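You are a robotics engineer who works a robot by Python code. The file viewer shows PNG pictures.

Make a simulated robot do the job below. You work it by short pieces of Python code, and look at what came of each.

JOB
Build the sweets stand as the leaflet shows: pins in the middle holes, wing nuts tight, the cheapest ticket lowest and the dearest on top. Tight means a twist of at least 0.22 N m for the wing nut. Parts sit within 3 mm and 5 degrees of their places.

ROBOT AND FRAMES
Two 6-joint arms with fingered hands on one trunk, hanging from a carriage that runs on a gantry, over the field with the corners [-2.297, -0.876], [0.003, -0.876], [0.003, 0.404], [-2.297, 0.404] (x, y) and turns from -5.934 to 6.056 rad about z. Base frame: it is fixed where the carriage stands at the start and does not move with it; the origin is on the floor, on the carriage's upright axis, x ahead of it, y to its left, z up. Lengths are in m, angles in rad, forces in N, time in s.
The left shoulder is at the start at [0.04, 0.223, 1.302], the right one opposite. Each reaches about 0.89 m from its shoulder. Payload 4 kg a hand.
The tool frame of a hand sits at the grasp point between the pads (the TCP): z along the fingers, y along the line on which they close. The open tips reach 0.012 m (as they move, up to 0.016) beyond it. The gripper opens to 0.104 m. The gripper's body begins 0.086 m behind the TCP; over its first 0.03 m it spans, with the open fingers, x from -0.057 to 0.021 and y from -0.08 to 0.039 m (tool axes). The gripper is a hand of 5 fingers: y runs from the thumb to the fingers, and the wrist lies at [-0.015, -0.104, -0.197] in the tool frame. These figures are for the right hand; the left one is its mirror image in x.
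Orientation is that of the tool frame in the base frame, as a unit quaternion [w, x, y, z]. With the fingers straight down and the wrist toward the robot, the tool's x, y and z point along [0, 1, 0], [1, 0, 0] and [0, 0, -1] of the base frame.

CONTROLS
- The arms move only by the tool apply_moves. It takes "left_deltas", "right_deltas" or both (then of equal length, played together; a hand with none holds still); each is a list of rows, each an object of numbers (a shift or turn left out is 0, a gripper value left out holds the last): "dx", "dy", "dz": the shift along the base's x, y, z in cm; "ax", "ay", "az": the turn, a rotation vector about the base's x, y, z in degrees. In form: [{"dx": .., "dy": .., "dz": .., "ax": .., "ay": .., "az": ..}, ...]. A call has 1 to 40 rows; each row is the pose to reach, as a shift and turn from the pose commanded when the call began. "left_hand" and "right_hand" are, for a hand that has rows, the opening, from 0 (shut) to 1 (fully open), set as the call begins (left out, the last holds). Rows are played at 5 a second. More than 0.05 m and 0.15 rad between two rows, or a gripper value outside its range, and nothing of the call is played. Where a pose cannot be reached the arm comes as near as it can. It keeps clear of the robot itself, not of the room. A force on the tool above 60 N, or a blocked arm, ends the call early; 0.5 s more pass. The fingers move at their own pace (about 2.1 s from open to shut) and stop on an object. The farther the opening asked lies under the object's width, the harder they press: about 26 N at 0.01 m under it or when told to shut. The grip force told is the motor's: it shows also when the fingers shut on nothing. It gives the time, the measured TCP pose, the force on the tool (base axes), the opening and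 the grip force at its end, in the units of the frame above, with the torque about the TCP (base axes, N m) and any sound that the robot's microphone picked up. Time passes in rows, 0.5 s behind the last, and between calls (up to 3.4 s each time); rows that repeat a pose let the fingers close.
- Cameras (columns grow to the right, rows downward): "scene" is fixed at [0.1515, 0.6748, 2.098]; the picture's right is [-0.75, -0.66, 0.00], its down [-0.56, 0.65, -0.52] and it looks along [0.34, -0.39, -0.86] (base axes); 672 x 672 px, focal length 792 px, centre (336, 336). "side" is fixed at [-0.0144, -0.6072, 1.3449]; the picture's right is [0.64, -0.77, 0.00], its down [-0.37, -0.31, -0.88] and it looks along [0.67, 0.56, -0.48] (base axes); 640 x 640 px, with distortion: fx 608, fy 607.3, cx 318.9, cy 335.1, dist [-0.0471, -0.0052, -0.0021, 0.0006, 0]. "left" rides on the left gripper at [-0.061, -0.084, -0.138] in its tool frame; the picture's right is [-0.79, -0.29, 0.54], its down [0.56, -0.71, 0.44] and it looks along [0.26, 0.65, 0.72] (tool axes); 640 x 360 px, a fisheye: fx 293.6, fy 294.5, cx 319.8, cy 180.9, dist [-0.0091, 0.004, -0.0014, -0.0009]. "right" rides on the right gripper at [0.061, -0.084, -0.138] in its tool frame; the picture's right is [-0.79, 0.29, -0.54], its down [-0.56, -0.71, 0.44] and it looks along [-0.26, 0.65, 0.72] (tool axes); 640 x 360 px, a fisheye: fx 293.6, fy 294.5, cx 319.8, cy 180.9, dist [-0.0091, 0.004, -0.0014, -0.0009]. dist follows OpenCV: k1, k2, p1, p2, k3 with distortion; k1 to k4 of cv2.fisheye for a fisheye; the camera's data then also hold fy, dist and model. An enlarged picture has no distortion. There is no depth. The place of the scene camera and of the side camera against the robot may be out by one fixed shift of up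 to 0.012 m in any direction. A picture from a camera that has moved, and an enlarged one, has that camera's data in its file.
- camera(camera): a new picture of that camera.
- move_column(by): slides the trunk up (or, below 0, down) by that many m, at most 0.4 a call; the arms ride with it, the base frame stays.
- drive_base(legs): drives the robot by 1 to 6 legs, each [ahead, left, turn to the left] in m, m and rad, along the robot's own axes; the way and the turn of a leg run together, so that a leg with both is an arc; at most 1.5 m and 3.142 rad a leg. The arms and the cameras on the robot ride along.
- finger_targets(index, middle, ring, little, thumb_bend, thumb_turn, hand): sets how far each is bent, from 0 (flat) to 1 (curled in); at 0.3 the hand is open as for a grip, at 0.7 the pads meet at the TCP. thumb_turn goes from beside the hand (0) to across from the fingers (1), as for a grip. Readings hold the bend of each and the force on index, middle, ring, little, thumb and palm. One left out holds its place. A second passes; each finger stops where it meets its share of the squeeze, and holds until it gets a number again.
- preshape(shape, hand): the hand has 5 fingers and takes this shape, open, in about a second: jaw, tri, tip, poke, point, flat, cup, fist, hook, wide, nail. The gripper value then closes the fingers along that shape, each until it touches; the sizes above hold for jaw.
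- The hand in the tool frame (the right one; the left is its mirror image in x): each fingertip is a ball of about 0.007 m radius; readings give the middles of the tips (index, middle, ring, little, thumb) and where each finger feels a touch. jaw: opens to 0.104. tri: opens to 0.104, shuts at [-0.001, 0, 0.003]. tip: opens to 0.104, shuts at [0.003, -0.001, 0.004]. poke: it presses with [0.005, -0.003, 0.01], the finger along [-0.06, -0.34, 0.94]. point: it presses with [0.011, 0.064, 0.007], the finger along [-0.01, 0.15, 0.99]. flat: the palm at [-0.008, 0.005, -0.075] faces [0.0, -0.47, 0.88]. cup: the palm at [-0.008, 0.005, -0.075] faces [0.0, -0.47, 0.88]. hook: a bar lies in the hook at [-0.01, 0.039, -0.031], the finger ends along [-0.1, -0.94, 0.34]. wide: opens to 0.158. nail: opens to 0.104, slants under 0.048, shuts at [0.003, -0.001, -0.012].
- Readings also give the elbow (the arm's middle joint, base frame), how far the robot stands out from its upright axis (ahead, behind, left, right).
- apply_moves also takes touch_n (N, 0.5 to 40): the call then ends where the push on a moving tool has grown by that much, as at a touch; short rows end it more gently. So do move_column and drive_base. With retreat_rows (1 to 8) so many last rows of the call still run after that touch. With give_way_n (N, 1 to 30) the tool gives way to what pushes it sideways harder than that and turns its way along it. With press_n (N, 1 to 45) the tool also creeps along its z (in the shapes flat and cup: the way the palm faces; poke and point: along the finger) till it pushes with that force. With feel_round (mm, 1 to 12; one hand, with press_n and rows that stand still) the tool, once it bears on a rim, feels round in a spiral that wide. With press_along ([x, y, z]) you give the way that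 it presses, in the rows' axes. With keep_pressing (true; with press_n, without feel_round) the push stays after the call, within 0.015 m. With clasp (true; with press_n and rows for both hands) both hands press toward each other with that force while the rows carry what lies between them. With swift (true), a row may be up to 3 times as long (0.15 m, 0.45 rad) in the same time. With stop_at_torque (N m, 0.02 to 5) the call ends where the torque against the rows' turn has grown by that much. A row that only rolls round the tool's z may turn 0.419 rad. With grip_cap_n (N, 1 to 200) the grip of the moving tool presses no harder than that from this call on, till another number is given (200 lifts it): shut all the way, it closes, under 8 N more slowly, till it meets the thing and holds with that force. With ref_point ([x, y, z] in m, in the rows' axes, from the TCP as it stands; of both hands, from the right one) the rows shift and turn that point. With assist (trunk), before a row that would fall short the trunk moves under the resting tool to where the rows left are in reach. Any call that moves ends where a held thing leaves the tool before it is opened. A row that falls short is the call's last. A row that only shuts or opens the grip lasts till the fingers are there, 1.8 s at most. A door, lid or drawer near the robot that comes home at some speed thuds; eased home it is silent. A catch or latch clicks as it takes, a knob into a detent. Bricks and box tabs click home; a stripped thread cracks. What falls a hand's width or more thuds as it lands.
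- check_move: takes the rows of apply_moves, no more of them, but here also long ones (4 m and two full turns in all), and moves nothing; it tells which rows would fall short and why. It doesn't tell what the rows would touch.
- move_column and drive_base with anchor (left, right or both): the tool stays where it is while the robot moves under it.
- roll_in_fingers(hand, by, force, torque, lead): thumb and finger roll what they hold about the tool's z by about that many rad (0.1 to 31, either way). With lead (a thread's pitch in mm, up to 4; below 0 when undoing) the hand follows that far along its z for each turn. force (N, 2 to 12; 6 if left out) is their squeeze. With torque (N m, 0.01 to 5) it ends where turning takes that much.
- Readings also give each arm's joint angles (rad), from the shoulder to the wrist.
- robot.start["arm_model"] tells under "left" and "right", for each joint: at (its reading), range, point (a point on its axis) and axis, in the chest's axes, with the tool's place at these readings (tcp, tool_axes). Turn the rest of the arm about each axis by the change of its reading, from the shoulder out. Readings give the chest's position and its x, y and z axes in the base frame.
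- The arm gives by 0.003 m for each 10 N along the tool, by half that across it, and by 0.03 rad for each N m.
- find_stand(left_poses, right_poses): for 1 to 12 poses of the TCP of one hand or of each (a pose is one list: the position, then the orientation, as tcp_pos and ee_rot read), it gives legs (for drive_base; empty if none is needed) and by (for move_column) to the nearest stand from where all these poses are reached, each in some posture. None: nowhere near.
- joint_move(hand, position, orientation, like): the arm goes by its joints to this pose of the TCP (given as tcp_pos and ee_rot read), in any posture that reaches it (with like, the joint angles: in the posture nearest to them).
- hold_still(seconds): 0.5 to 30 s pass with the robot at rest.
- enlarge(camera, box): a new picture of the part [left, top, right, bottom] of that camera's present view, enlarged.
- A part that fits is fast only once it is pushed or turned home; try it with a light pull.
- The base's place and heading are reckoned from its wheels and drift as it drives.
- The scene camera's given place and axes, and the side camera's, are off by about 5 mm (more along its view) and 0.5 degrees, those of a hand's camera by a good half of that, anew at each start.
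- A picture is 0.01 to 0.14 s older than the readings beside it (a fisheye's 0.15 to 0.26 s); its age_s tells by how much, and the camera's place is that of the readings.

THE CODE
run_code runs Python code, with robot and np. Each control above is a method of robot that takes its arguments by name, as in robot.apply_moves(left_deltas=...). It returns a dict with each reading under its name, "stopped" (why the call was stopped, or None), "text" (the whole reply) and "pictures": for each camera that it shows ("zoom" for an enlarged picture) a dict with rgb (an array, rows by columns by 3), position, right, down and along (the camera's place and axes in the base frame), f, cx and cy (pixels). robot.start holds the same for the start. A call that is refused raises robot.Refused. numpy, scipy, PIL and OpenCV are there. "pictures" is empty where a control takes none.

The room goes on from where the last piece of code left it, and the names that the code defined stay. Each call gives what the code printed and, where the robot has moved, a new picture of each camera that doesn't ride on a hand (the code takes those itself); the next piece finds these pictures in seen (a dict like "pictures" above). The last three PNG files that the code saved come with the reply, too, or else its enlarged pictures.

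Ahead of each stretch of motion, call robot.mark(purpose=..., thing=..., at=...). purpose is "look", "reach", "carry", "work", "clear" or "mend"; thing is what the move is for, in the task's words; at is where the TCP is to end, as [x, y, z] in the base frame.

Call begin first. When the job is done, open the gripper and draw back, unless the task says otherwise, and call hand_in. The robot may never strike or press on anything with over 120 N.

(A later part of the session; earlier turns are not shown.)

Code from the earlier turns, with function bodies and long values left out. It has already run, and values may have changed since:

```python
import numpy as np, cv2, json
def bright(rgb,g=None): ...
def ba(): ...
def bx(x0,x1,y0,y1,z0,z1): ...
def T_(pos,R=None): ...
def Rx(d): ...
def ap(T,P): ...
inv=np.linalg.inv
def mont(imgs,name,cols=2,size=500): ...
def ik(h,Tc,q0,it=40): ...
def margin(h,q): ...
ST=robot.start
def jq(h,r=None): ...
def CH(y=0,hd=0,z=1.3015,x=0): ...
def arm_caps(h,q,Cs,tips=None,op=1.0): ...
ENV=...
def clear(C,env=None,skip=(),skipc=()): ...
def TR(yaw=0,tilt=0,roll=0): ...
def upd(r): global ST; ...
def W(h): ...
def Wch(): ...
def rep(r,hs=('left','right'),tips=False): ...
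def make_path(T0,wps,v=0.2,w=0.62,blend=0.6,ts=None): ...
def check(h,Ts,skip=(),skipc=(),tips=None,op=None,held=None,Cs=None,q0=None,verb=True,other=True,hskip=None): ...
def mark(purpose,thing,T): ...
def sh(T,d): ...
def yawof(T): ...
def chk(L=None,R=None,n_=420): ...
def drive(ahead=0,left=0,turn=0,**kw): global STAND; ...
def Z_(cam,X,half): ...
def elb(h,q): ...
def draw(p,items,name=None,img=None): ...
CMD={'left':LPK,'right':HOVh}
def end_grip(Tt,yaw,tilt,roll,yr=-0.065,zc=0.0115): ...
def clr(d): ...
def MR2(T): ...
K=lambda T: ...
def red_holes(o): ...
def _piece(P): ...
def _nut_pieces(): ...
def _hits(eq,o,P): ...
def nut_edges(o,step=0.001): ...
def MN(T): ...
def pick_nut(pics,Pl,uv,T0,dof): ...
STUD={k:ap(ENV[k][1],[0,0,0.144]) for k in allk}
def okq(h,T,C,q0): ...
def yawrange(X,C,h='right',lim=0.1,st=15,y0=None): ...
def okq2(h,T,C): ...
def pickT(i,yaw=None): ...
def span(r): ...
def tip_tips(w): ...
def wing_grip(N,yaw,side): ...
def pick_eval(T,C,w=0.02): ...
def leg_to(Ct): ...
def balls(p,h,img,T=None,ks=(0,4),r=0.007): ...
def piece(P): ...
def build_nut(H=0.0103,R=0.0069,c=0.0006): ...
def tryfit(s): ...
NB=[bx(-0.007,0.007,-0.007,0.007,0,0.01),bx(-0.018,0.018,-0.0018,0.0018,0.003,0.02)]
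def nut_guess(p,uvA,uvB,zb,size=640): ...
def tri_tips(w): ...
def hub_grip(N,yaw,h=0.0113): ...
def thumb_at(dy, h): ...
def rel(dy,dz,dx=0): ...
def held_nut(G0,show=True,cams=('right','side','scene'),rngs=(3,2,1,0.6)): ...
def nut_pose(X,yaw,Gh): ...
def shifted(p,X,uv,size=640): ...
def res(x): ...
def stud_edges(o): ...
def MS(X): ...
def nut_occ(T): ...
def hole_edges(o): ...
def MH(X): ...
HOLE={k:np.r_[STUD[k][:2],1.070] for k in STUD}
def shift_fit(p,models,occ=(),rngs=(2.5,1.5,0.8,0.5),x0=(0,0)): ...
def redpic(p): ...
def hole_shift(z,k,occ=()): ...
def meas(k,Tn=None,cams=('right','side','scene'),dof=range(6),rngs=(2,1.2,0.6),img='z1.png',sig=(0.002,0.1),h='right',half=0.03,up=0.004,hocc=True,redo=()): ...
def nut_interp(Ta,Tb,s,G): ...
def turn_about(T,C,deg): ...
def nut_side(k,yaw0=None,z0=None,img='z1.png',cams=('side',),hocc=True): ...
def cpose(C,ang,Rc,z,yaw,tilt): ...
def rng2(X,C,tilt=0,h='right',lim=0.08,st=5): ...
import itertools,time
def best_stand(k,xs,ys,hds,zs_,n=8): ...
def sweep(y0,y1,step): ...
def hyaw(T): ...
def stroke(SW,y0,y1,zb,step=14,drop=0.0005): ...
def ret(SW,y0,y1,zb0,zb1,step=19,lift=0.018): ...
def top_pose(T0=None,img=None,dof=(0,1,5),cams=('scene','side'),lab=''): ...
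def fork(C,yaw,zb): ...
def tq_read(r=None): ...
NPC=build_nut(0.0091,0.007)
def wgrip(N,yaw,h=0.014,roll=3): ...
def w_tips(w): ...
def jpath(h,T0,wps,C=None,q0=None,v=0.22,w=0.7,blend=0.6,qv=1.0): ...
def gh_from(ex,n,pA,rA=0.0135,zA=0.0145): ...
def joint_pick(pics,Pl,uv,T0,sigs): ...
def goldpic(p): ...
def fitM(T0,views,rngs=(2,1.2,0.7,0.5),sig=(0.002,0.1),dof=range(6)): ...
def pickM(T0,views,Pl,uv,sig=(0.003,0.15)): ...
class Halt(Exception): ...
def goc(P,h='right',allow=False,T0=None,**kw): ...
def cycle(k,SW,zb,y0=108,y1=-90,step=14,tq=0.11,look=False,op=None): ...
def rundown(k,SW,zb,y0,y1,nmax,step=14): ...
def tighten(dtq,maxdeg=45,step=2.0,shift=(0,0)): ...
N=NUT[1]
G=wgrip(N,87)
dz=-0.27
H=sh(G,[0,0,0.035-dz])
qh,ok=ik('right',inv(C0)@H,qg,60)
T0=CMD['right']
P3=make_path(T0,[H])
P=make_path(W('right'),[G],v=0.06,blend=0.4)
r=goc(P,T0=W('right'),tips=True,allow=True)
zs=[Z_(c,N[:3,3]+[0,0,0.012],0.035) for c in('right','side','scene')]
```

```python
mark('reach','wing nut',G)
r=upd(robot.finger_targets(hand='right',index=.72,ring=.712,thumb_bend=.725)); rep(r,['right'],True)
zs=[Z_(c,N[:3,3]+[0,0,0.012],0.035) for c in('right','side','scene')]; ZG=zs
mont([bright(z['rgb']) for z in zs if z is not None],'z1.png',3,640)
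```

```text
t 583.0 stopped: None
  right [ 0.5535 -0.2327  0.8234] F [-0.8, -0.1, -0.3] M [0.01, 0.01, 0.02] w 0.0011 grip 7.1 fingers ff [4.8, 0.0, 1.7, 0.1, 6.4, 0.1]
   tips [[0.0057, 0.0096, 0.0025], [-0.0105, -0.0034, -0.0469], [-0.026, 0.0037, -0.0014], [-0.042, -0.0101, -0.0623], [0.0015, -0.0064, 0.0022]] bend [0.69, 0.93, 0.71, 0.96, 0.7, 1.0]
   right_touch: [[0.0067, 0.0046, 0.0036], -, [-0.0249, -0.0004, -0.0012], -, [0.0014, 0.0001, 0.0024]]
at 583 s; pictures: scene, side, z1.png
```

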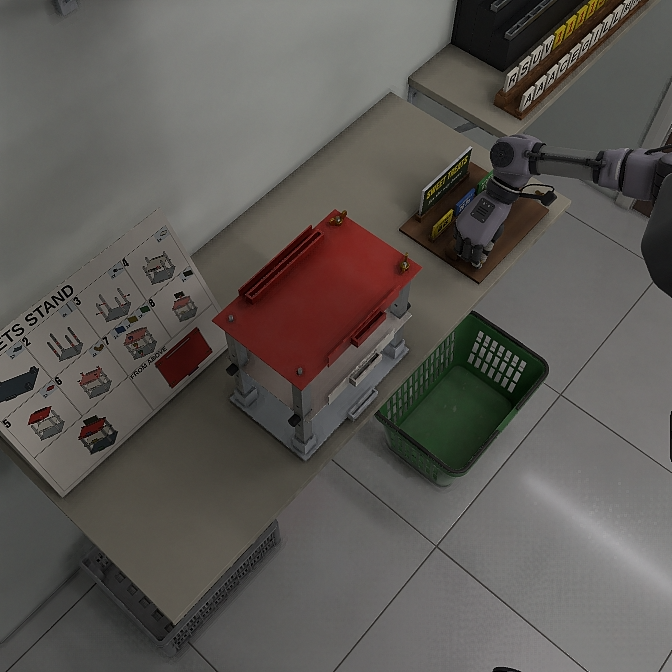

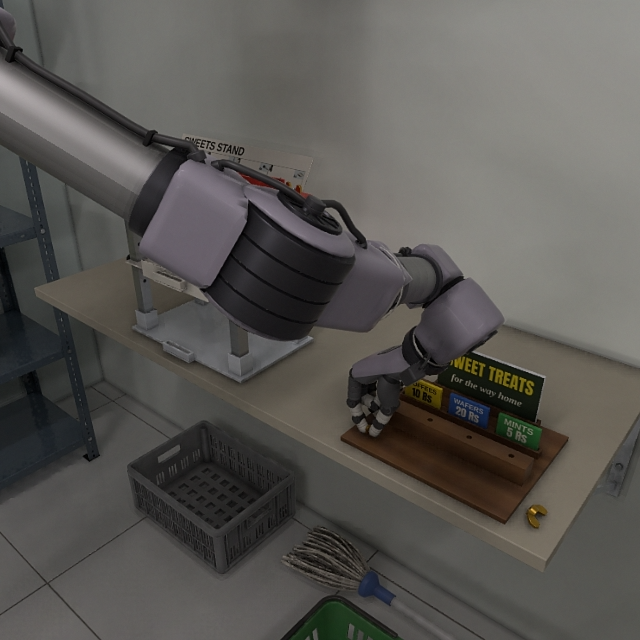

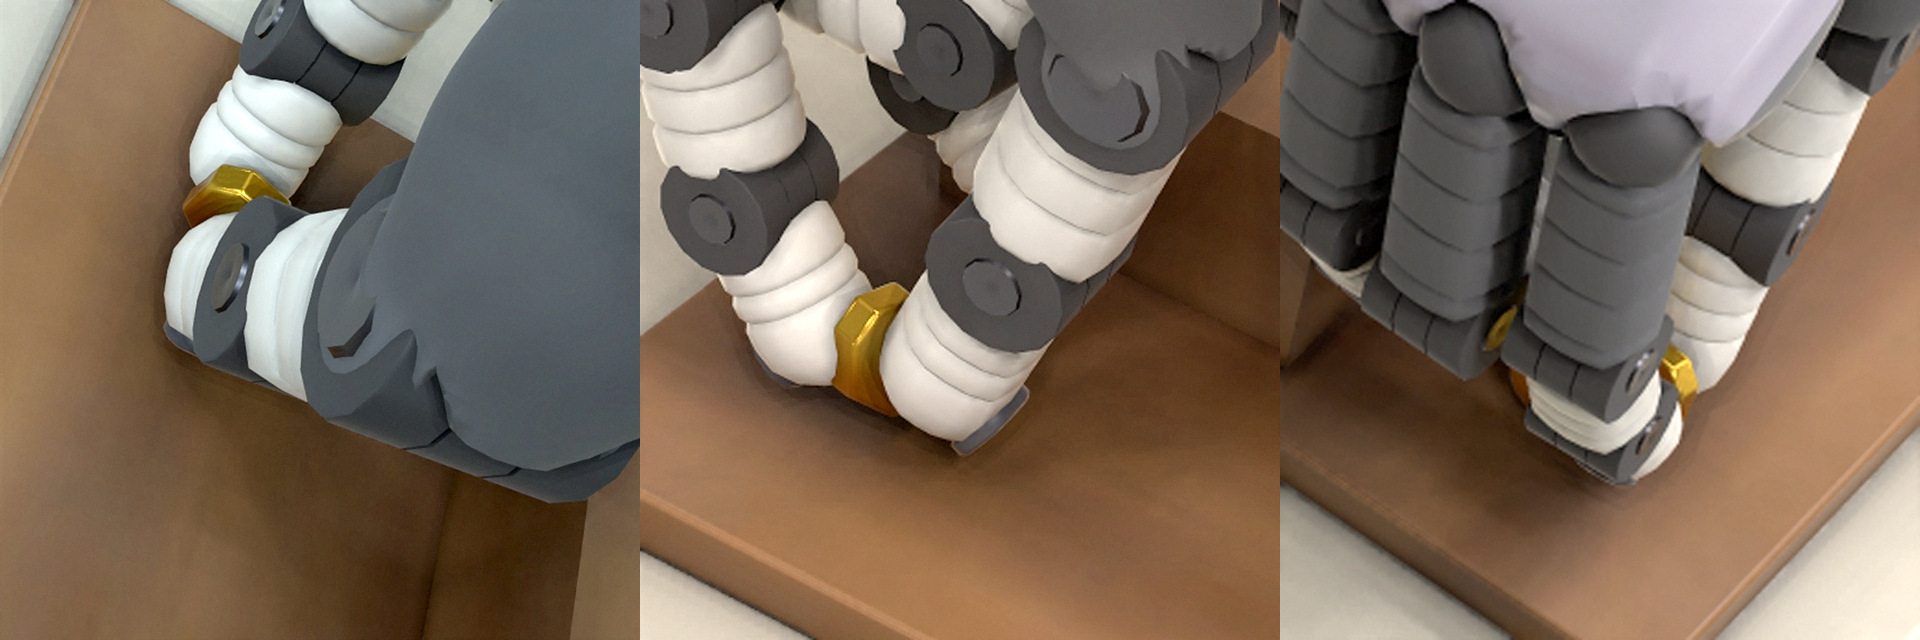

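```python
import time; t0=time.time()
o1=best_stand('P++',[0.003,-0.03],[0.25,0.31,0.37,0.40],[10,20,30,40],[1.45,1.5,1.55,1.6],n=10); print(time.time()-t0)
o2=best_stand('P-+',[0.003,-0.05,-0.1],[0.25,0.31,0.37,0.40],[10,20,30,40],[1.55,1.61],n=10); print(time.time()-t0)
print('old P+-',rng2(STUD['P+-']+[0,0,.01],CH(0.1185,29,1.5,0.003)),'P--',rng2(STUD['P--']+[0,0,.01],CH(0.1185,29,1.615,0.003)))
```

```text
P++ [(240, -110, 130, 0.003, 0.31, 40, 1.55), (240, -120, 120, 0.003, 0.4, 40, 1.6), (230, -90, 140, 0.003, 0.4, 40, 1.55), (230, -90, 140, 0.003, 0.37, 40, 1.55), (230, -110, 120, 0.003, 0.37, 40, 1.6), (220, -80, 140, 0.003, 0.25, 40, 1.5), (220, -90, 130, 0.003, 0.4, 30, 1.5), (220, -90, 130, 0.003, 0.37, 30, 1.5), (220, -90, 130, 0.003, 0.25, 40, 1.55), (220, -90, 130, 0.003, 0.25, 30, 1.45)]
3.8367249965667725
P-+ [(290, -130, 160, -0.05, 0.31, 30, 1.61), (260, -110, 150, -0.1, 0.4, 40, 1.61), (260, -110, 150, -0.1, 0.37, 40, 1.61), (260, -120, 140, -0.1, 0.31, 40, 1.61), (250, -100, 150, -0.05, 0.25, 40, 1.61), (250, -100, 150, -0.1, 0.37, 30, 1.55), (250, -110, 140, -0.05, 0.37, 30, 1.61), (250, -110, 140, -0.1, 0.31, 30, 1.55), (250, -120, 130, -0.05, 0.4, 20, 1.61), (240, -90, 150, -0.05, 0.4, 40, 1.61)]
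7.143052577972412
old P+- (-110, 125) P-- (-100, 140)
at 583 s; pictures: none, as the robot has not moved
```

```python
Gh=gh_from([0.968,0.215,0.12],[-0.215,0.95,0.24],[0.0045,0.0035,0.0035],zA=0.0095)
Tn=W('right')@Gh; print(Gh)
mont([draw(z,[MN(Tn)]) for z in ZG],'z1.png',3,640)
def rngG(X,C,Gh,lim=0.1,st=5,y0=20):
    m,q0=okq2('right',nut_pose(X,y0,Gh),C)
    if m<lim: return (0,0)
    out=[]
    for sg in(-1,1):
        q=q0; y=y0
        while abs(y-y0)<200:
            q1,ok=ik('right',inv(C)@nut_pose(X,y+sg*st,Gh),q,30)
            if not ok or min(margin('right',q1),(elb('right',q1)-0.165)*10)<lim or q1[2]<0.3 or np.abs(q1-q).max()>0.35: break
            q=q1; y+=sg*st
        out.append(y)
    return tuple(out)
for y,hd,cz in itertools.product([0.31,0.37],[29,36],[1.48,1.52,1.56]):
    C=CH(y,hd,cz,0.003); print(y,hd,cz,'fork',rng2(STUD['P++']+[0,0,.005],C),'hold',rngG(STUD['P++'],C,Gh))
print(ENV['leaflet'],ENV['red'])
```

```text
[[ 0.9691  0.2385  0.0623 -0.0092]
 [ 0.2153 -0.9419  0.2577 -0.0019]
 [ 0.1201 -0.2363 -0.9642  0.011 ]
 [ 0.      0.      0.      1.    ]]
0.31 29 1.48 fork (-105, 130) hold (-85, 110)
0.31 29 1.52 fork (-95, 120) hold (-75, 105)
0.31 29 1.56 fork (-85, 110) hold (-70, 100)
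0.31 36 1.48 fork (-75, 125) hold (-85, 120)
0.31 36 1.52 fork (-110, 135) hold (-90, 115)
0.31 36 1.56 fork (-100, 125) hold (-80, 105)
0.37 29 1.48 fork (-90, 135) hold (-95, 110)
0.37 29 1.52 fork (-110, 120) hold (-90, 105)
0.37 29 1.56 fork (-95, 110) hold (-80, 95)
0.37 36 1.48 fork (-70, 125) hold (-80, 115)
0.37 36 1.52 fork (-90, 140) hold (-100, 115)
0.37 36 1.56 fork (-115, 125) hold (-90, 105)
([array([[0.   , 0.207, 0.   ],
       [0.006, 0.63 , 0.305]])], array([[ 0.8616,  0.    ,  0.5075,  0.797 ],
       [ 0.    ,  1.    ,  0.    ,  0.    ],
       [-0.5075,  0.    ,  0.8616,  0.7992],
       [ 0.    ,  0.    ,  0.    ,  1.    ]])) ([array([[-0.0924, -0.145 , -0.0024],
       [ 0.0924,  0.145 ,  0.    ]]), array([[-0.0946, -0.0854, -0.0145],
       [-0.0916,  0.0854,  0.0161]]), array([[ 0.0916, -0.0854, -0.0145],
       [ 0.0946,  0.0854,  0.0161]]), array([[-0.1067, -0.0345, -0.0059],
       [-0.1028,  0.0345,  0.0096]]), array([[-0.0966, -0.0345, -0.0059],
       [-0.0927,  0.0345,  0.0096]]), array([[-0.1028, -0.0345, -0.0059],
       [-0.0966, -0.0308,  0.0096]]), array([[-0.1028,  0.0308, -0.0059],
       [-0.0966,  0.0345,  0.0096]]), array([[ 0.0624, -0.0846,  0.    ],
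       [ 0.0665,  0.0846,  0.0159]]), array([[ 0.0736, -0.0846,  0.    ],
       [ 0.0778,  0.0846,  0.0159]]), array([[ 0.0665, -0.0846,  0.    ],
       [ 0.0736, -0.0811,  0.0159]]), array([[0.0665, 0.0811, 0.    ],
       [0.0736, 0.0846, 0.0159]])], array([[ 0.9999, -0.0129,  0.    ,  0.6257],
       [ 0.0129,  0.9999,  0.    ,  0.1601],
       [ 0.    ,  0.    ,  1.    ,  1.0699],
       [ 0.    ,  0.    ,  0.    ,  1.    ]]))
at 583 s; pictures: z1.png
```

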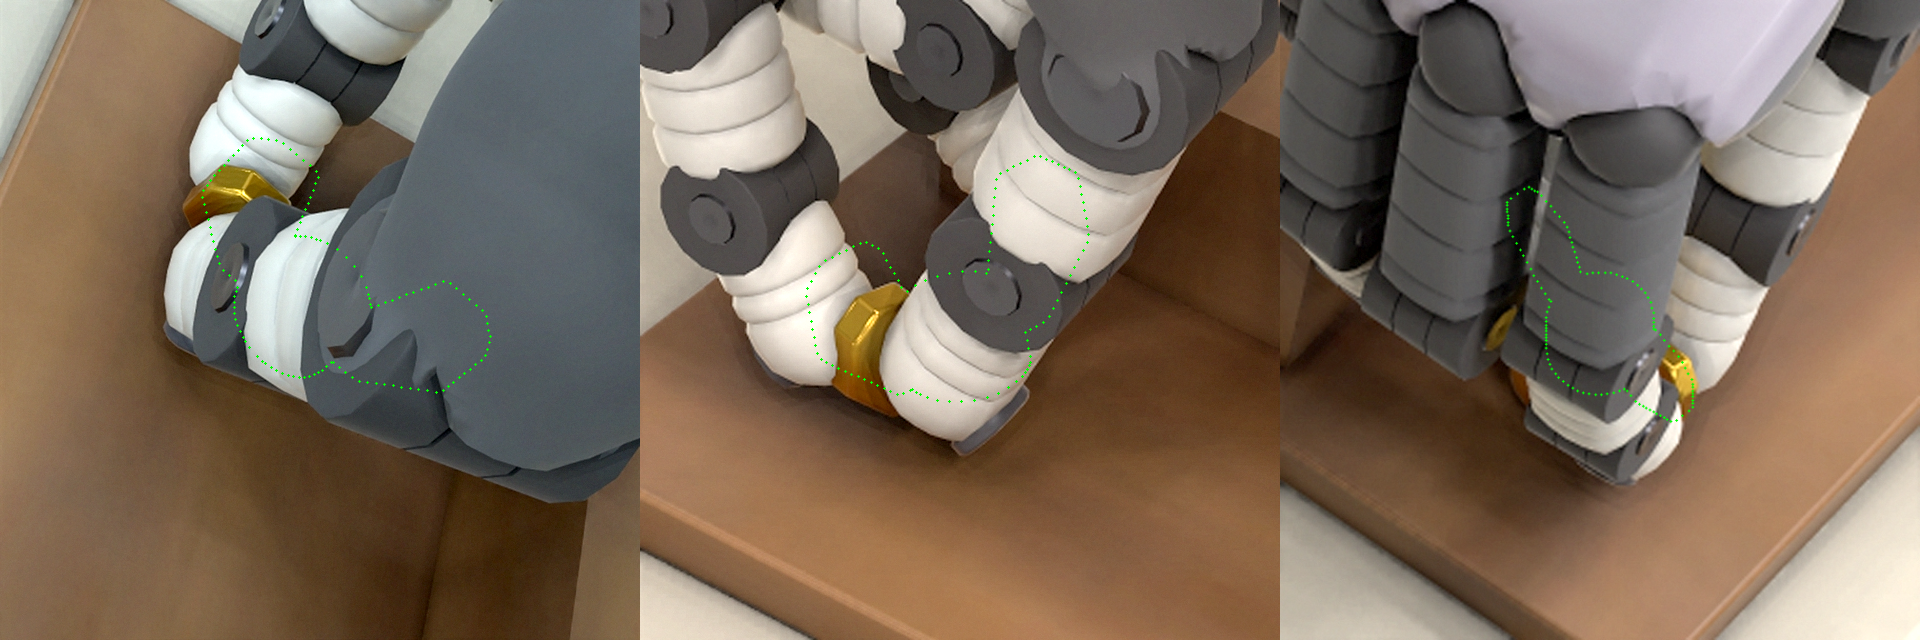

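```python
T0=CMD['right']; ENV.pop('nut1',None)
E=T_([0.655,-0.115,1.0],TR(50))
P=make_path(T0,[sh(T0,[-0.002,0,0.03]),sh(T0,[0.01,0.015,0.075]),E],ts=[0.6,0.5,1.2]); check('right',P,held=(NB,Gh),hskip=('rack',)); assert chk(R=P)
mark('carry','wing nut',STUD['P++']+[0,0,0.015]); r=goc(P,tips=True)
X=ap(W('right'),[-0.01,0,0.008]); V1=[Z_(c,X,0.03) for c in('right','side','scene')]; W1=W('right')
mont([bright(z['rgb']) for z in V1 if z is not None],'z1.png',3,640)
```

```text
right 15 rows; margin 0.54 maxdq 0.28 clear (0.0049, 'rack', 'f2', 0) self (0.336, 'upper', 'upper', 0) held (0.0127, 'table', 0) q [-0.24  1.36  1.83  1.4  -0.75 -0.17]
  check_move: every row is in reach
t 586.5 stopped: None
  right [ 0.6565 -0.1136  1.0004] F [-0.4, 0.9, 0.2] M [-0.05, 0.01, 0.0] w 0.0012 grip 6.4 fingers ff [4.9, 0.0, 1.5, 0.0, 6.6, 0.1]
   tips [[0.0057, 0.0096, 0.0025], [-0.0105, -0.0034, -0.0469], [-0.0266, 0.0024, -0.0021], [-0.042, -0.0101, -0.0623], [0.0032, -0.0048, 0.0023]] bend [0.69, 0.93, 0.72, 0.96, 0.71, 1.0]
   right_touch: [[0.0086, 0.006, 0.0039], -, [-0.0246, -0.0029, -0.0024], -, [0.0011, -0.0003, 0.002]] | right joints allow a turn about the tool's z of: [2.094, -1.222]
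at 586 s; pictures: scene, side, z1.png
```

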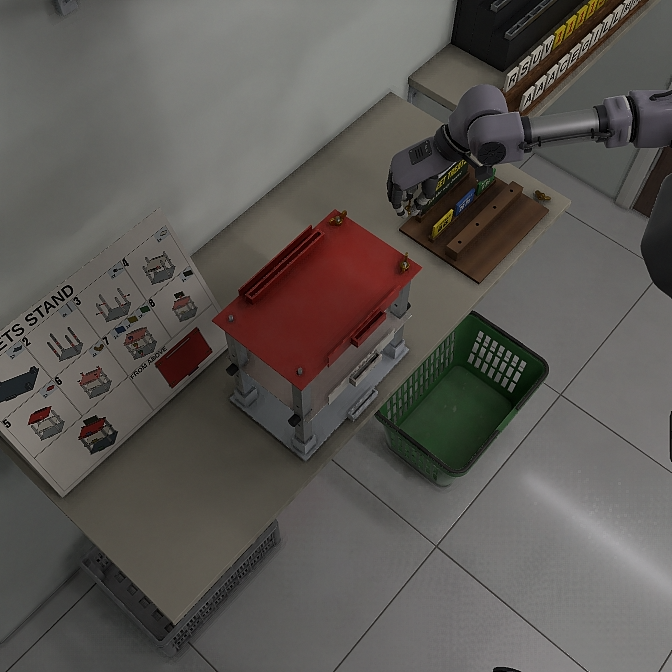

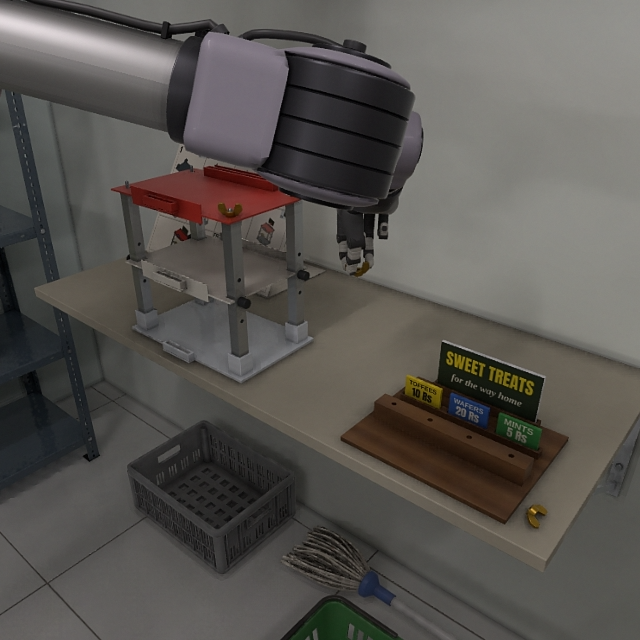

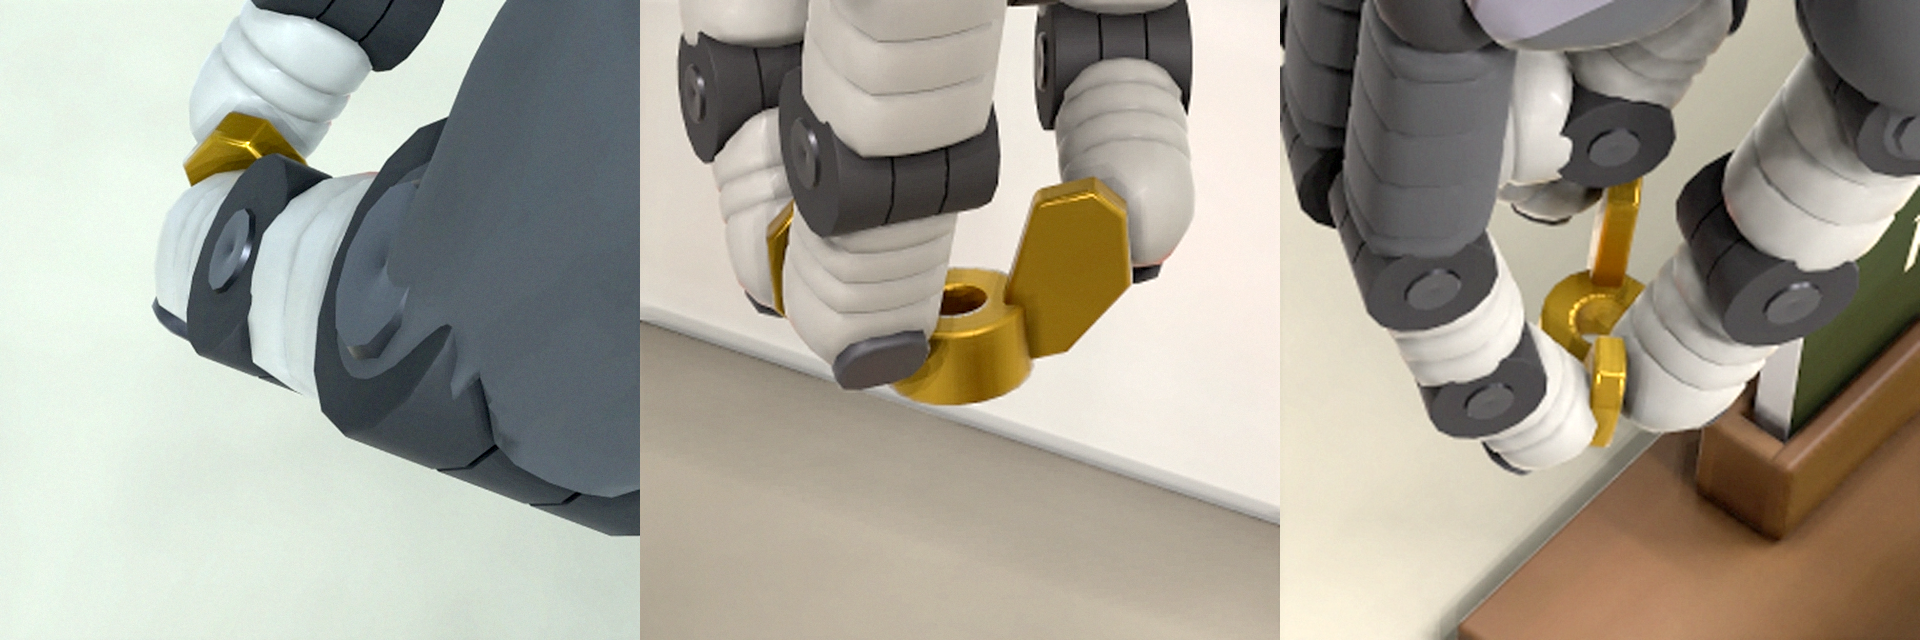

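```python
def occs(r=0.0075):
    T=W('right'); out=[]; tp=np.array(ST['right_fingertips'])
    for k in (0,2,4):
        s=-1 if k==4 else 1; p=tp[k]
        out.append(([bx(-r,r,-0.006,0.012,-0.03,0.007)] if s>0 else [bx(-r,r,-0.012,0.006,-0.03,0.007)],T@T_(p,Rx(s*25))))
    return out
I4=np.eye(4)
Tn,ims,G_=fitM(W1@Gh,[(V1[1],I4,0.001,occs()),(V1[2],I4,0.0015,occs())],rngs=(3,2,1.2,0.7,0.5),sig=(0.003,0.2))
mont(ims,'z1.png',2,800); print(inv(W1)@Tn)
print([p[0] for p in NPC])
```

```text
fitM d [ 1.5 -0.1 -2.7] [  6.2 -11.4  -7.5] shifts [ 0.1 -0.4  0.   0.2  1.1 -0.4] n [45, 31]
[[ 0.9209  0.3704  0.1215 -0.0103]
 [ 0.3654 -0.9288  0.0619 -0.001 ]
 [ 0.1357 -0.0126 -0.9907  0.0137]
 [ 0.      0.      0.      1.    ]]
[array([[ 0.0064,  0.    ,  0.    ],
       [ 0.0062,  0.0014,  0.    ],
       [ 0.0058,  0.0028,  0.    ],
       [ 0.005 ,  0.004 ,  0.    ],
       [ 0.004 ,  0.005 ,  0.    ],
       [ 0.0028,  0.0058,  0.    ],
       [ 0.0014,  0.0062,  0.    ],
       [ 0.    ,  0.0064,  0.    ],
       [-0.0014,  0.0062,  0.    ],
       [-0.0028,  0.0058,  0.    ],
       [-0.004 ,  0.005 ,  0.    ],
       [-0.005 ,  0.004 ,  0.    ],
       [-0.0058,  0.0028,  0.    ],
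       [-0.0062,  0.0014,  0.    ],
       [-0.0064,  0.    ,  0.    ],
       [-0.0062, -0.0014,  0.    ],
       [-0.0058, -0.0028,  0.    ],
       [-0.005 , -0.004 ,  0.    ],
       [-0.004 , -0.005 ,  0.    ],
       [-0.0028, -0.0058,  0.    ],
       [-0.0014, -0.0062,  0.    ],
       [-0.    , -0.0064,  0.    ],
       [ 0.0014, -0.0062,  0.    ],
       [ 0.0028, -0.0058,  0.    ],
       [ 0.004 , -0.005 ,  0.    ],
       [ 0.005 , -0.004 ,  0.    ],
       [ 0.0058, -0.0028,  0.    ],
       [ 0.0062, -0.0014,  0.    ],
       [ 0.007 ,  0.    ,  0.0006],
       [ 0.0068,  0.0016,  0.0006],
       [ 0.0063,  0.003 ,  0.0006],
       [ 0.0055,  0.0044,  0.0006],
       [ 0.0044,  0.0055,  0.0006],
       [ 0.003 ,  0.0063,  0.0006],
       [ 0.0016,  0.0068,  0.0006],
       [ 0.    ,  0.007 ,  0.0006],
       [-0.0016,  0.0068,  0.0006],
       [-0.003 ,  0.0063,  0.0006],
       [-0.0044,  0.0055,  0.0006],
       [-0.0055,  0.0044,  0.0006],
       [-0.0063,  0.003 ,  0.0006],
       [-0.0068,  0.0016,  0.0006],
       [-0.007 ,  0.    ,  0.0006],
       [-0.0068, -0.0016,  0.0006],
       [-0.0063, -0.003 ,  0.0006],
       [-0.0055, -0.0044,  0.0006],
       [-0.0044, -0.0055,  0.0006],
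       [-0.003 , -0.0063,  0.0006],
       [-0.0016, -0.0068,  0.0006],
       [-0.    , -0.007 ,  0.0006],
       [ 0.0016, -0.0068,  0.0006],
       [ 0.003 , -0.0063,  0.0006],
       [ 0.0044, -0.0055,  0.0006],
       [ 0.0055, -0.0044,  0.0006],
       [ 0.0063, -0.003 ,  0.0006],
       [ 0.0068, -0.0016,  0.0006],
       [ 0.007 ,  0.    ,  0.0085],
       [ 0.0068,  0.0016,  0.0085],
       [ 0.0063,  0.003 ,  0.0085],
       [ 0.0055,  0.0044,  0.0085],
       [ 0.0044,  0.0055,  0.0085],
       [ 0.003 ,  0.0063,  0.0085],
       [ 0.0016,  0.0068,  0.0085],
       [ 0.    ,  0.007 ,  0.0085],
       [-0.0016,  0.0068,  0.0085],
       [-0.003 ,  0.0063,  0.0085],
       [-0.0044,  0.0055,  0.0085],
       [-0.0055,  0.0044,  0.0085],
       [-0.0063,  0.003 ,  0.0085],
       [-0.0068,  0.0016,  0.0085],
       [-0.007 ,  0.    ,  0.0085],
       [-0.0068, -0.0016,  0.0085],
       [-0.0063, -0.003 ,  0.0085],
       [-0.0055, -0.0044,  0.0085],
       [-0.0044, -0.0055,  0.0085],
       [-0.003 , -0.0063,  0.0085],
       [-0.0016, -0.0068,  0.0085],
       [-0.    , -0.007 ,  0.0085],
       [ 0.0016, -0.0068,  0.0085],
       [ 0.003 , -0.0063,  0.0085],
       [ 0.0044, -0.0055,  0.0085],
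       [ 0.0055, -0.0044,  0.0085],
       [ 0.0063, -0.003 ,  0.0085],
       [ 0.0068, -0.0016,  0.0085],
       [ 0.0064,  0.    ,  0.0091],
       [ 0.0062,  0.0014,  0.0091],
       [ 0.0058,  0.0028,  0.0091],
       [ 0.005 ,  0.004 ,  0.0091],
       [ 0.004 ,  0.005 ,  0.0091],
       [ 0.0028,  0.0058,  0.0091],
       [ 0.0014,  0.0062,  0.0091],
       [ 0.    ,  0.0064,  0.0091],
       [-0.0014,  0.0062,  0.0091],
       [-0.0028,  0.0058,  0.0091],
       [-0.004 ,  0.005 ,  0.0091],
       [-0.005 ,  0.004 ,  0.0091],
       [-0.0058,  0.0028,  0.0091],
       [-0.0062,  0.0014,  0.0091],
       [-0.0064,  0.    ,  0.0091],
       [-0.0062, -0.0014,  0.0091],
       [-0.0058, -0.0028,  0.0091],
       [-0.005 , -0.004 ,  0.0091],
       [-0.004 , -0.005 ,  0.0091],
       [-0.0028, -0.0058,  0.0091],
       [-0.0014, -0.0062,  0.0091],
       [-0.    , -0.0064,  0.0091],
       [ 0.0014, -0.0062,  0.0091],
       [ 0.0028, -0.0058,  0.0091],
       [ 0.004 , -0.005 ,  0.0091],
       [ 0.005 , -0.004 ,  0.0091],
       [ 0.0058, -0.0028,  0.0091],
       [ 0.0062, -0.0014,  0.0091]]), array([[-0.0055, -0.0016,  0.0023],
       [-0.0103, -0.0016,  0.0024],
       [-0.0178, -0.0016,  0.0094],
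       [-0.0178, -0.0016,  0.0175],
       [-0.0151, -0.0016,  0.02  ],
       [-0.0093, -0.0016,  0.02  ],
       [-0.0055, -0.0016,  0.0083],
       [-0.0055,  0.0016,  0.0023],
       [-0.0103,  0.0016,  0.0024],
       [-0.0178,  0.0016,  0.0094],
       [-0.0178,  0.0016,  0.0175],
       [-0.0151,  0.0016,  0.02  ],
       [-0.0093,  0.0016,  0.02  ],
       [-0.0055,  0.0016,  0.0083]]), array([[ 0.0055, -0.0016,  0.0023],
       [ 0.0103, -0.0016,  0.0024],
       [ 0.0178, -0.0016,  0.0094],
       [ 0.0178, -0.0016,  0.0175],
       [ 0.0151, -0.0016,  0.02  ],
       [ 0.0093, -0.0016,  0.02  ],
       [ 0.0055, -0.0016,  0.0083],
       [ 0.0055,  0.0016,  0.0023],
       [ 0.0103,  0.0016,  0.0024],
       [ 0.0178,  0.0016,  0.0094],
       [ 0.0178,  0.0016,  0.0175],
       [ 0.0151,  0.0016,  0.02  ],
       [ 0.0093,  0.0016,  0.02  ],
       [ 0.0055,  0.0016,  0.0083]])]
at 586 s; pictures: z1.png
```

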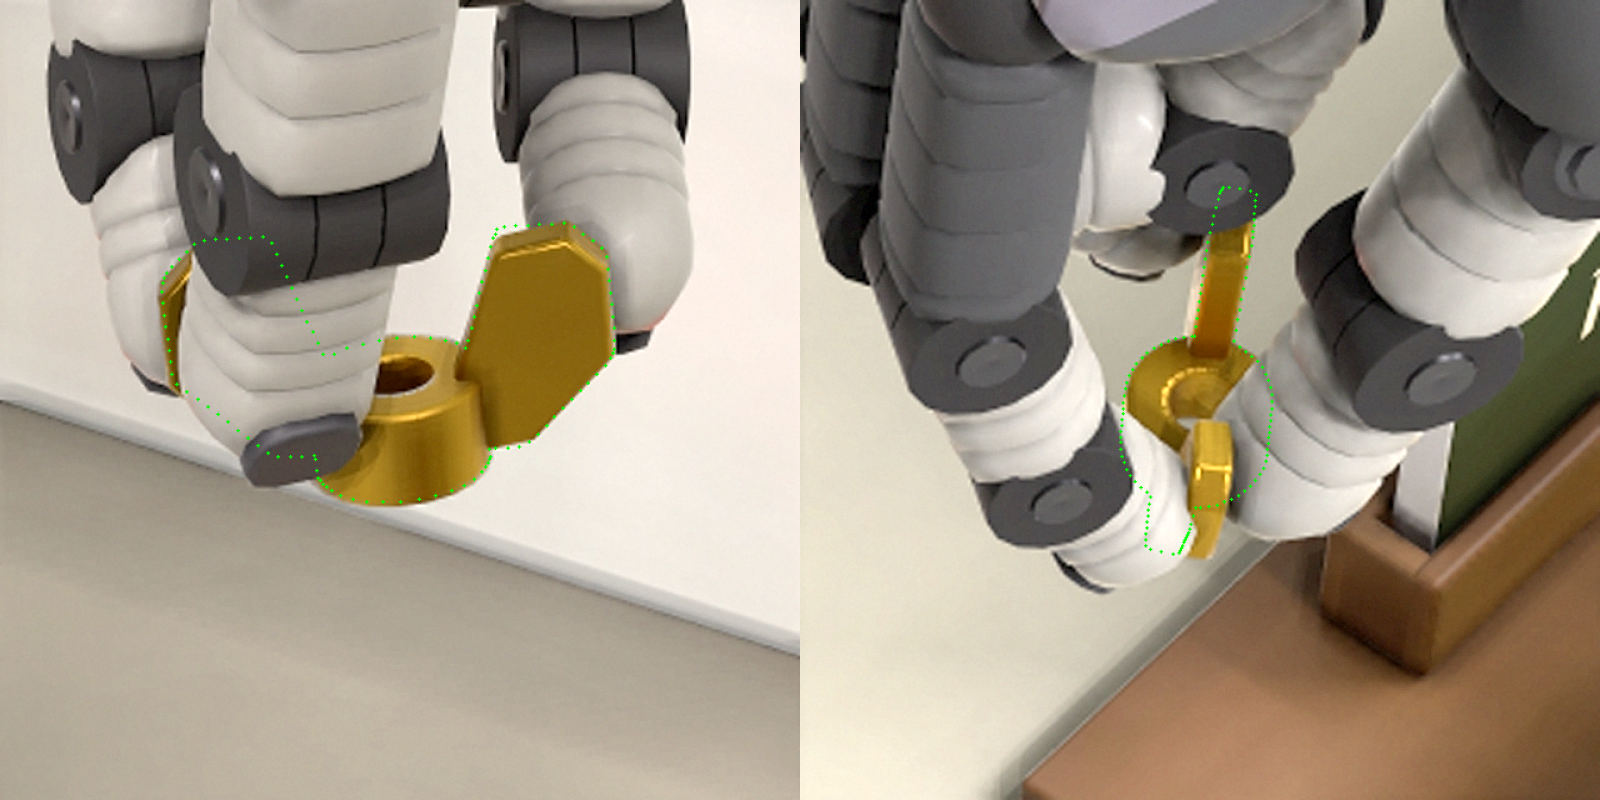

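```python
Pl=[[(-.0093,.0016,.02),(-.0151,.0016,.02),(-.0178,.0016,.0175),(-.0178,.0016,.0094),(-.0103,.0016,.0024),(0,0,.0091),(.0178,.0016,.0175)],
    [(.0151,0,.02),(.0093,0,.02),(-.0093,0,.02),(0,0,.0091)]]
uv=[[(398,196),(458,189),(485,214),(491,282),(429,351),(320,298),(133,240)],[(330,370),(331,338),(344,204),(316,320)]]
Tn2,ims=pickM(Tn,[(V1[1],I4,0.001),(V1[2],I4,0.0015)],Pl,uv,sig=(0.003,0.2))
mont(ims,'z1.png',2,800); Gh=inv(W1)@Tn2; print(Gh)
print([np.round(ap(inv(Gh),np.array(ST['right_fingertips'][k]))*1000,1) for k in(0,2,4)])
```

```text
res [ 0.6  0.3 -0.   1.   0.8 -0.7  1.1  0.5 -1.1 -0.  -0.9 -1.6 -0.5  0.6 -0.8  2.4  0.1 -1.  -0.5 -1.   1.2 -0.6] shifts [ 0.3 -0.1  0.2 -0.4  0.5 -0.7]
[[ 0.9605  0.2353  0.1485 -0.011 ]
 [ 0.2474 -0.9664 -0.0692  0.0007]
 [ 0.1272  0.1032 -0.9865  0.0143]
 [ 0.      0.      0.      1.    ]]
[array([16.7, -5.9, 13.5]), array([-16.6,  -7. ,  13.7]), array([10.8,  7.4, 14.3])]
at 586 s; pictures: z1.png
```

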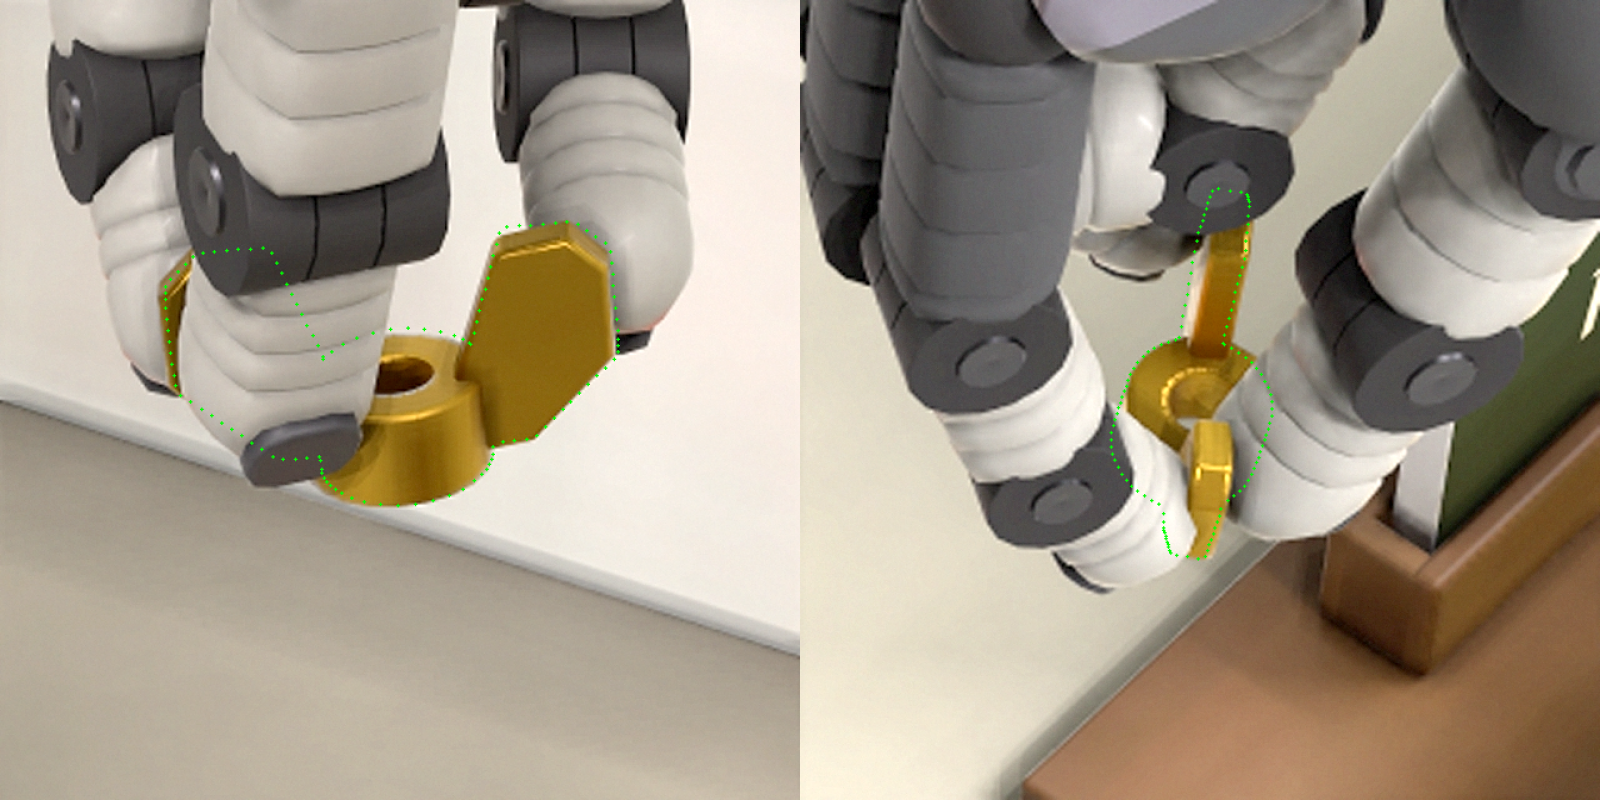

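```python
Tn3,ims,G_=fitM(Tn2,[(V1[1],I4,0.001,occs()),(V1[2],I4,0.0015,occs(0.006))],rngs=(1.2,0.7,0.5),sig=(0.002,0.06))
print(inv(W1)@Tn3); mont(ims,'z2.png',2,700)
Ct=CH(0.31,yawof(Wch()),1.48,0.002); print(leg_to(Ct),Wch()[:3,3])
dzc=1.48-Wch()[2,3]
# clearance along the way
for s in np.linspace(0,1,6):
    C=sh(Wch(),[0,0,dzc*s]); print('up',clear(arm_caps('right',jq('right'),C,ST['right_fingertips'])),end=' ')
print()
for s in np.linspace(0,1,8):
    C=sh(Wch(),[0,(0.31-0.1187)*s,dzc]); print(clear(arm_caps('right',jq('right'),C,ST['right_fingertips'])),clear(arm_caps('left',jq('left'),C,ST['left_fingertips'])))
```

```text
fitM d [-0.7 -0.3  0.1] [-1.1  1.9  0. ] shifts [ 0.1 -0.   0.1 -0.7 -0.1 -0.1] n [47, 28]
[[ 0.9623  0.2357  0.1356 -0.0107]
 [ 0.2422 -0.9696 -0.0337  0.    ]
 [ 0.1235  0.0653 -0.9902  0.0142]
 [ 0.      0.      0.      1.    ]]
(np.float64(0.09272008688773495), np.float64(0.16721587730879411), 0.0) [0.0017 0.1188 1.3444]
up (0.0906, 'red', 'f0') up (0.0883, 'red', 'f0') up (0.0899, 'red', 'f0') up (0.0976, 'nutP+-', 'f0') up (0.1071, 'nutP+-', 'f0') up (0.1217, 'nutP+-', 'f0') 
(0.1217, 'nutP+-', 'f0') (0.3076, 'shelving', 'f3')
(0.101, 'nutP+-', 'f0') (0.2803, 'shelving', 'f3')
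(0.0804, 'nutP+-', 'f0') (0.253, 'shelving', 'f3')
(0.0633, 'nutP+-', 't0') (0.2256, 'shelving', 'f3')
(0.0516, 'nutP+-', 't0') (0.1983, 'shelving', 'f3')
(0.0462, 'nutP+-', 't2') (0.171, 'shelving', 'f3')
(0.0452, 'nutP+-', 't2') (0.1437, 'shelving', 'f3')
(0.0467, 'nutP+-', 't2') (0.1163, 'shelving', 'f3')
at 586 s; pictures: z2.png
```

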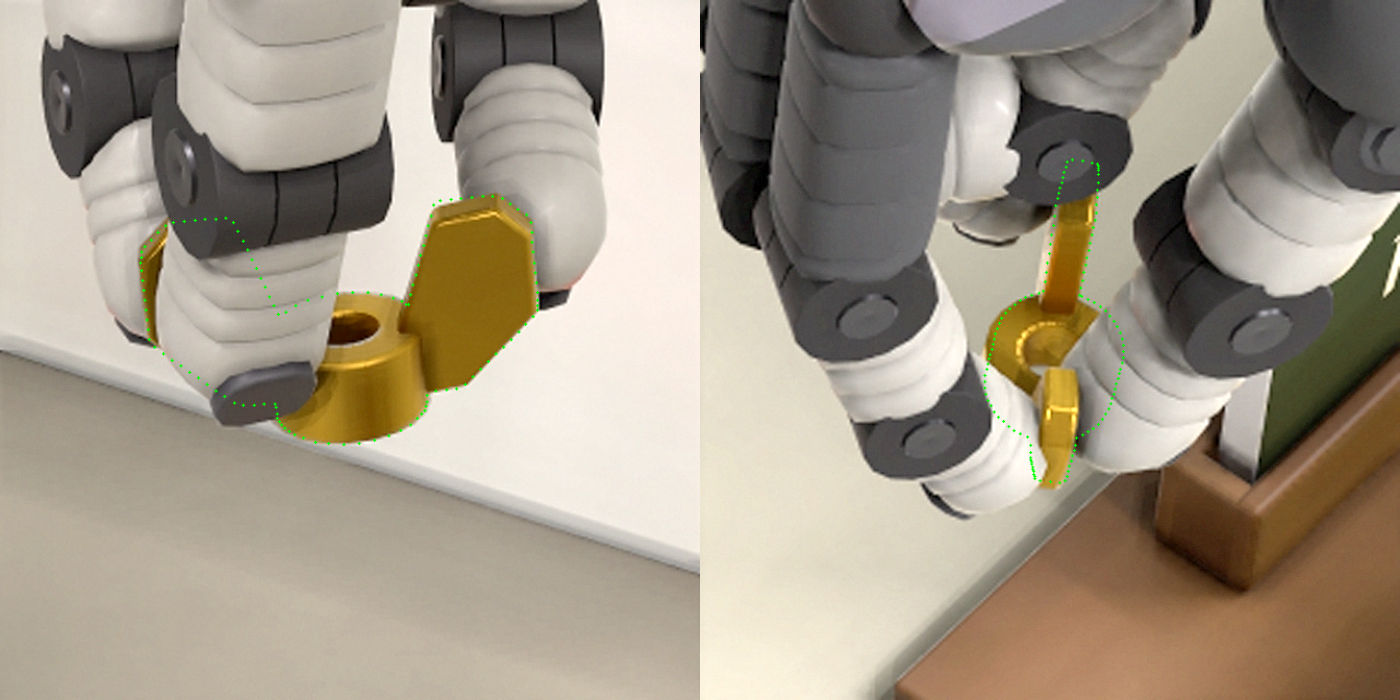

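```python
Gh=inv(W1)@Tn3
mark('carry','wing nut',STUD['P++']+[0,0,0.015])
r=upd(robot.move_column(by=float(dzc))); rep(r,['right'],True)
a,l,t=leg_to(Ct); r=drive(float(a),float(l),0); rep(r,['right'],True); CMD['right']=W('right'); CMD['left']=W('left')
X=ap(W('right'),[-0.01,0,0.008]); V2=[Z_(c,X,0.03) for c in('side','scene')]; W2=W('right')
S=STUD['P++']; V3=[Z_(c,S,0.025) for c in('side','scene')]
mont([draw(z,[MN(W2@Gh)]) for z in V2]+[draw(z,[MS(S),MH(HOLE['P++'])]) for z in V3],'z1.png',2,640)
```

```text
t 588.7 stopped: None
  right [ 0.6568 -0.1139  1.1349] F [-0.3, 0.4, 0.4] M [-0.02, 0.0, -0.03] w 0.0012 grip 6.7 fingers ff [4.9, 0.1, 1.5, 0.1, 6.5, 0.0]
   tips [[0.0057, 0.0096, 0.0025], [-0.0105, -0.0034, -0.0469], [-0.0266, 0.0024, -0.0021], [-0.042, -0.0101, -0.0623], [0.0032, -0.0048, 0.0023]] bend [0.69, 0.93, 0.72, 0.96, 0.71, 1.0]
   right_touch: [[0.008, 0.0062, 0.0043], -, [-0.0257, -0.0029, -0.002], -, [0.0015, -0.0004, 0.0022]]
t 590.5 stopped: None
  left [0.203  0.7602 1.0594] F [-0.6, 0.3, 0.0] M [-0.01, -0.01, 0.0] w 0.0306 grip 0.0 tri ff [0.0, 0.0, 0.1, 0.0, 0.0, 0.1]
  right [0.6601 0.0752 1.1365] F [0.7, 0.7, -0.3] M [0.0, 0.01, -0.02] w 0.0012 grip 6.1 fingers ff [4.9, 0.0, 1.5, 0.0, 6.6, 0.0]
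   right_touch: [[0.0078, 0.0061, 0.004], -, [-0.0248, -0.0031, -0.002], -, [0.0013, -0.0006, 0.0018]]
  odo [0.0051, 0.3081, 0.507] chest [0.0013, 0.3053, 1.4802] yaw 29.03
t 590.5 stopped: None
  right [0.6601 0.0752 1.1365] F [0.7, 0.7, -0.3] M [0.0, 0.01, -0.02] w 0.0012 grip 6.1 fingers ff [4.9, 0.0, 1.5, 0.0, 6.6, 0.0]
   tips [[0.0057, 0.0096, 0.0025], [-0.0105, -0.0034, -0.0469], [-0.0266, 0.0024, -0.0021], [-0.042, -0.0101, -0.0623], [0.0032, -0.0048, 0.0023]] bend [0.69, 0.93, 0.72, 0.96, 0.71, 1.0]
   right_touch: [[0.0078, 0.0061, 0.004], -, [-0.0248, -0.0031, -0.002], -, [0.0013, -0.0006, 0.0018]]
at 590 s; pictures: scene, side, z1.png
```

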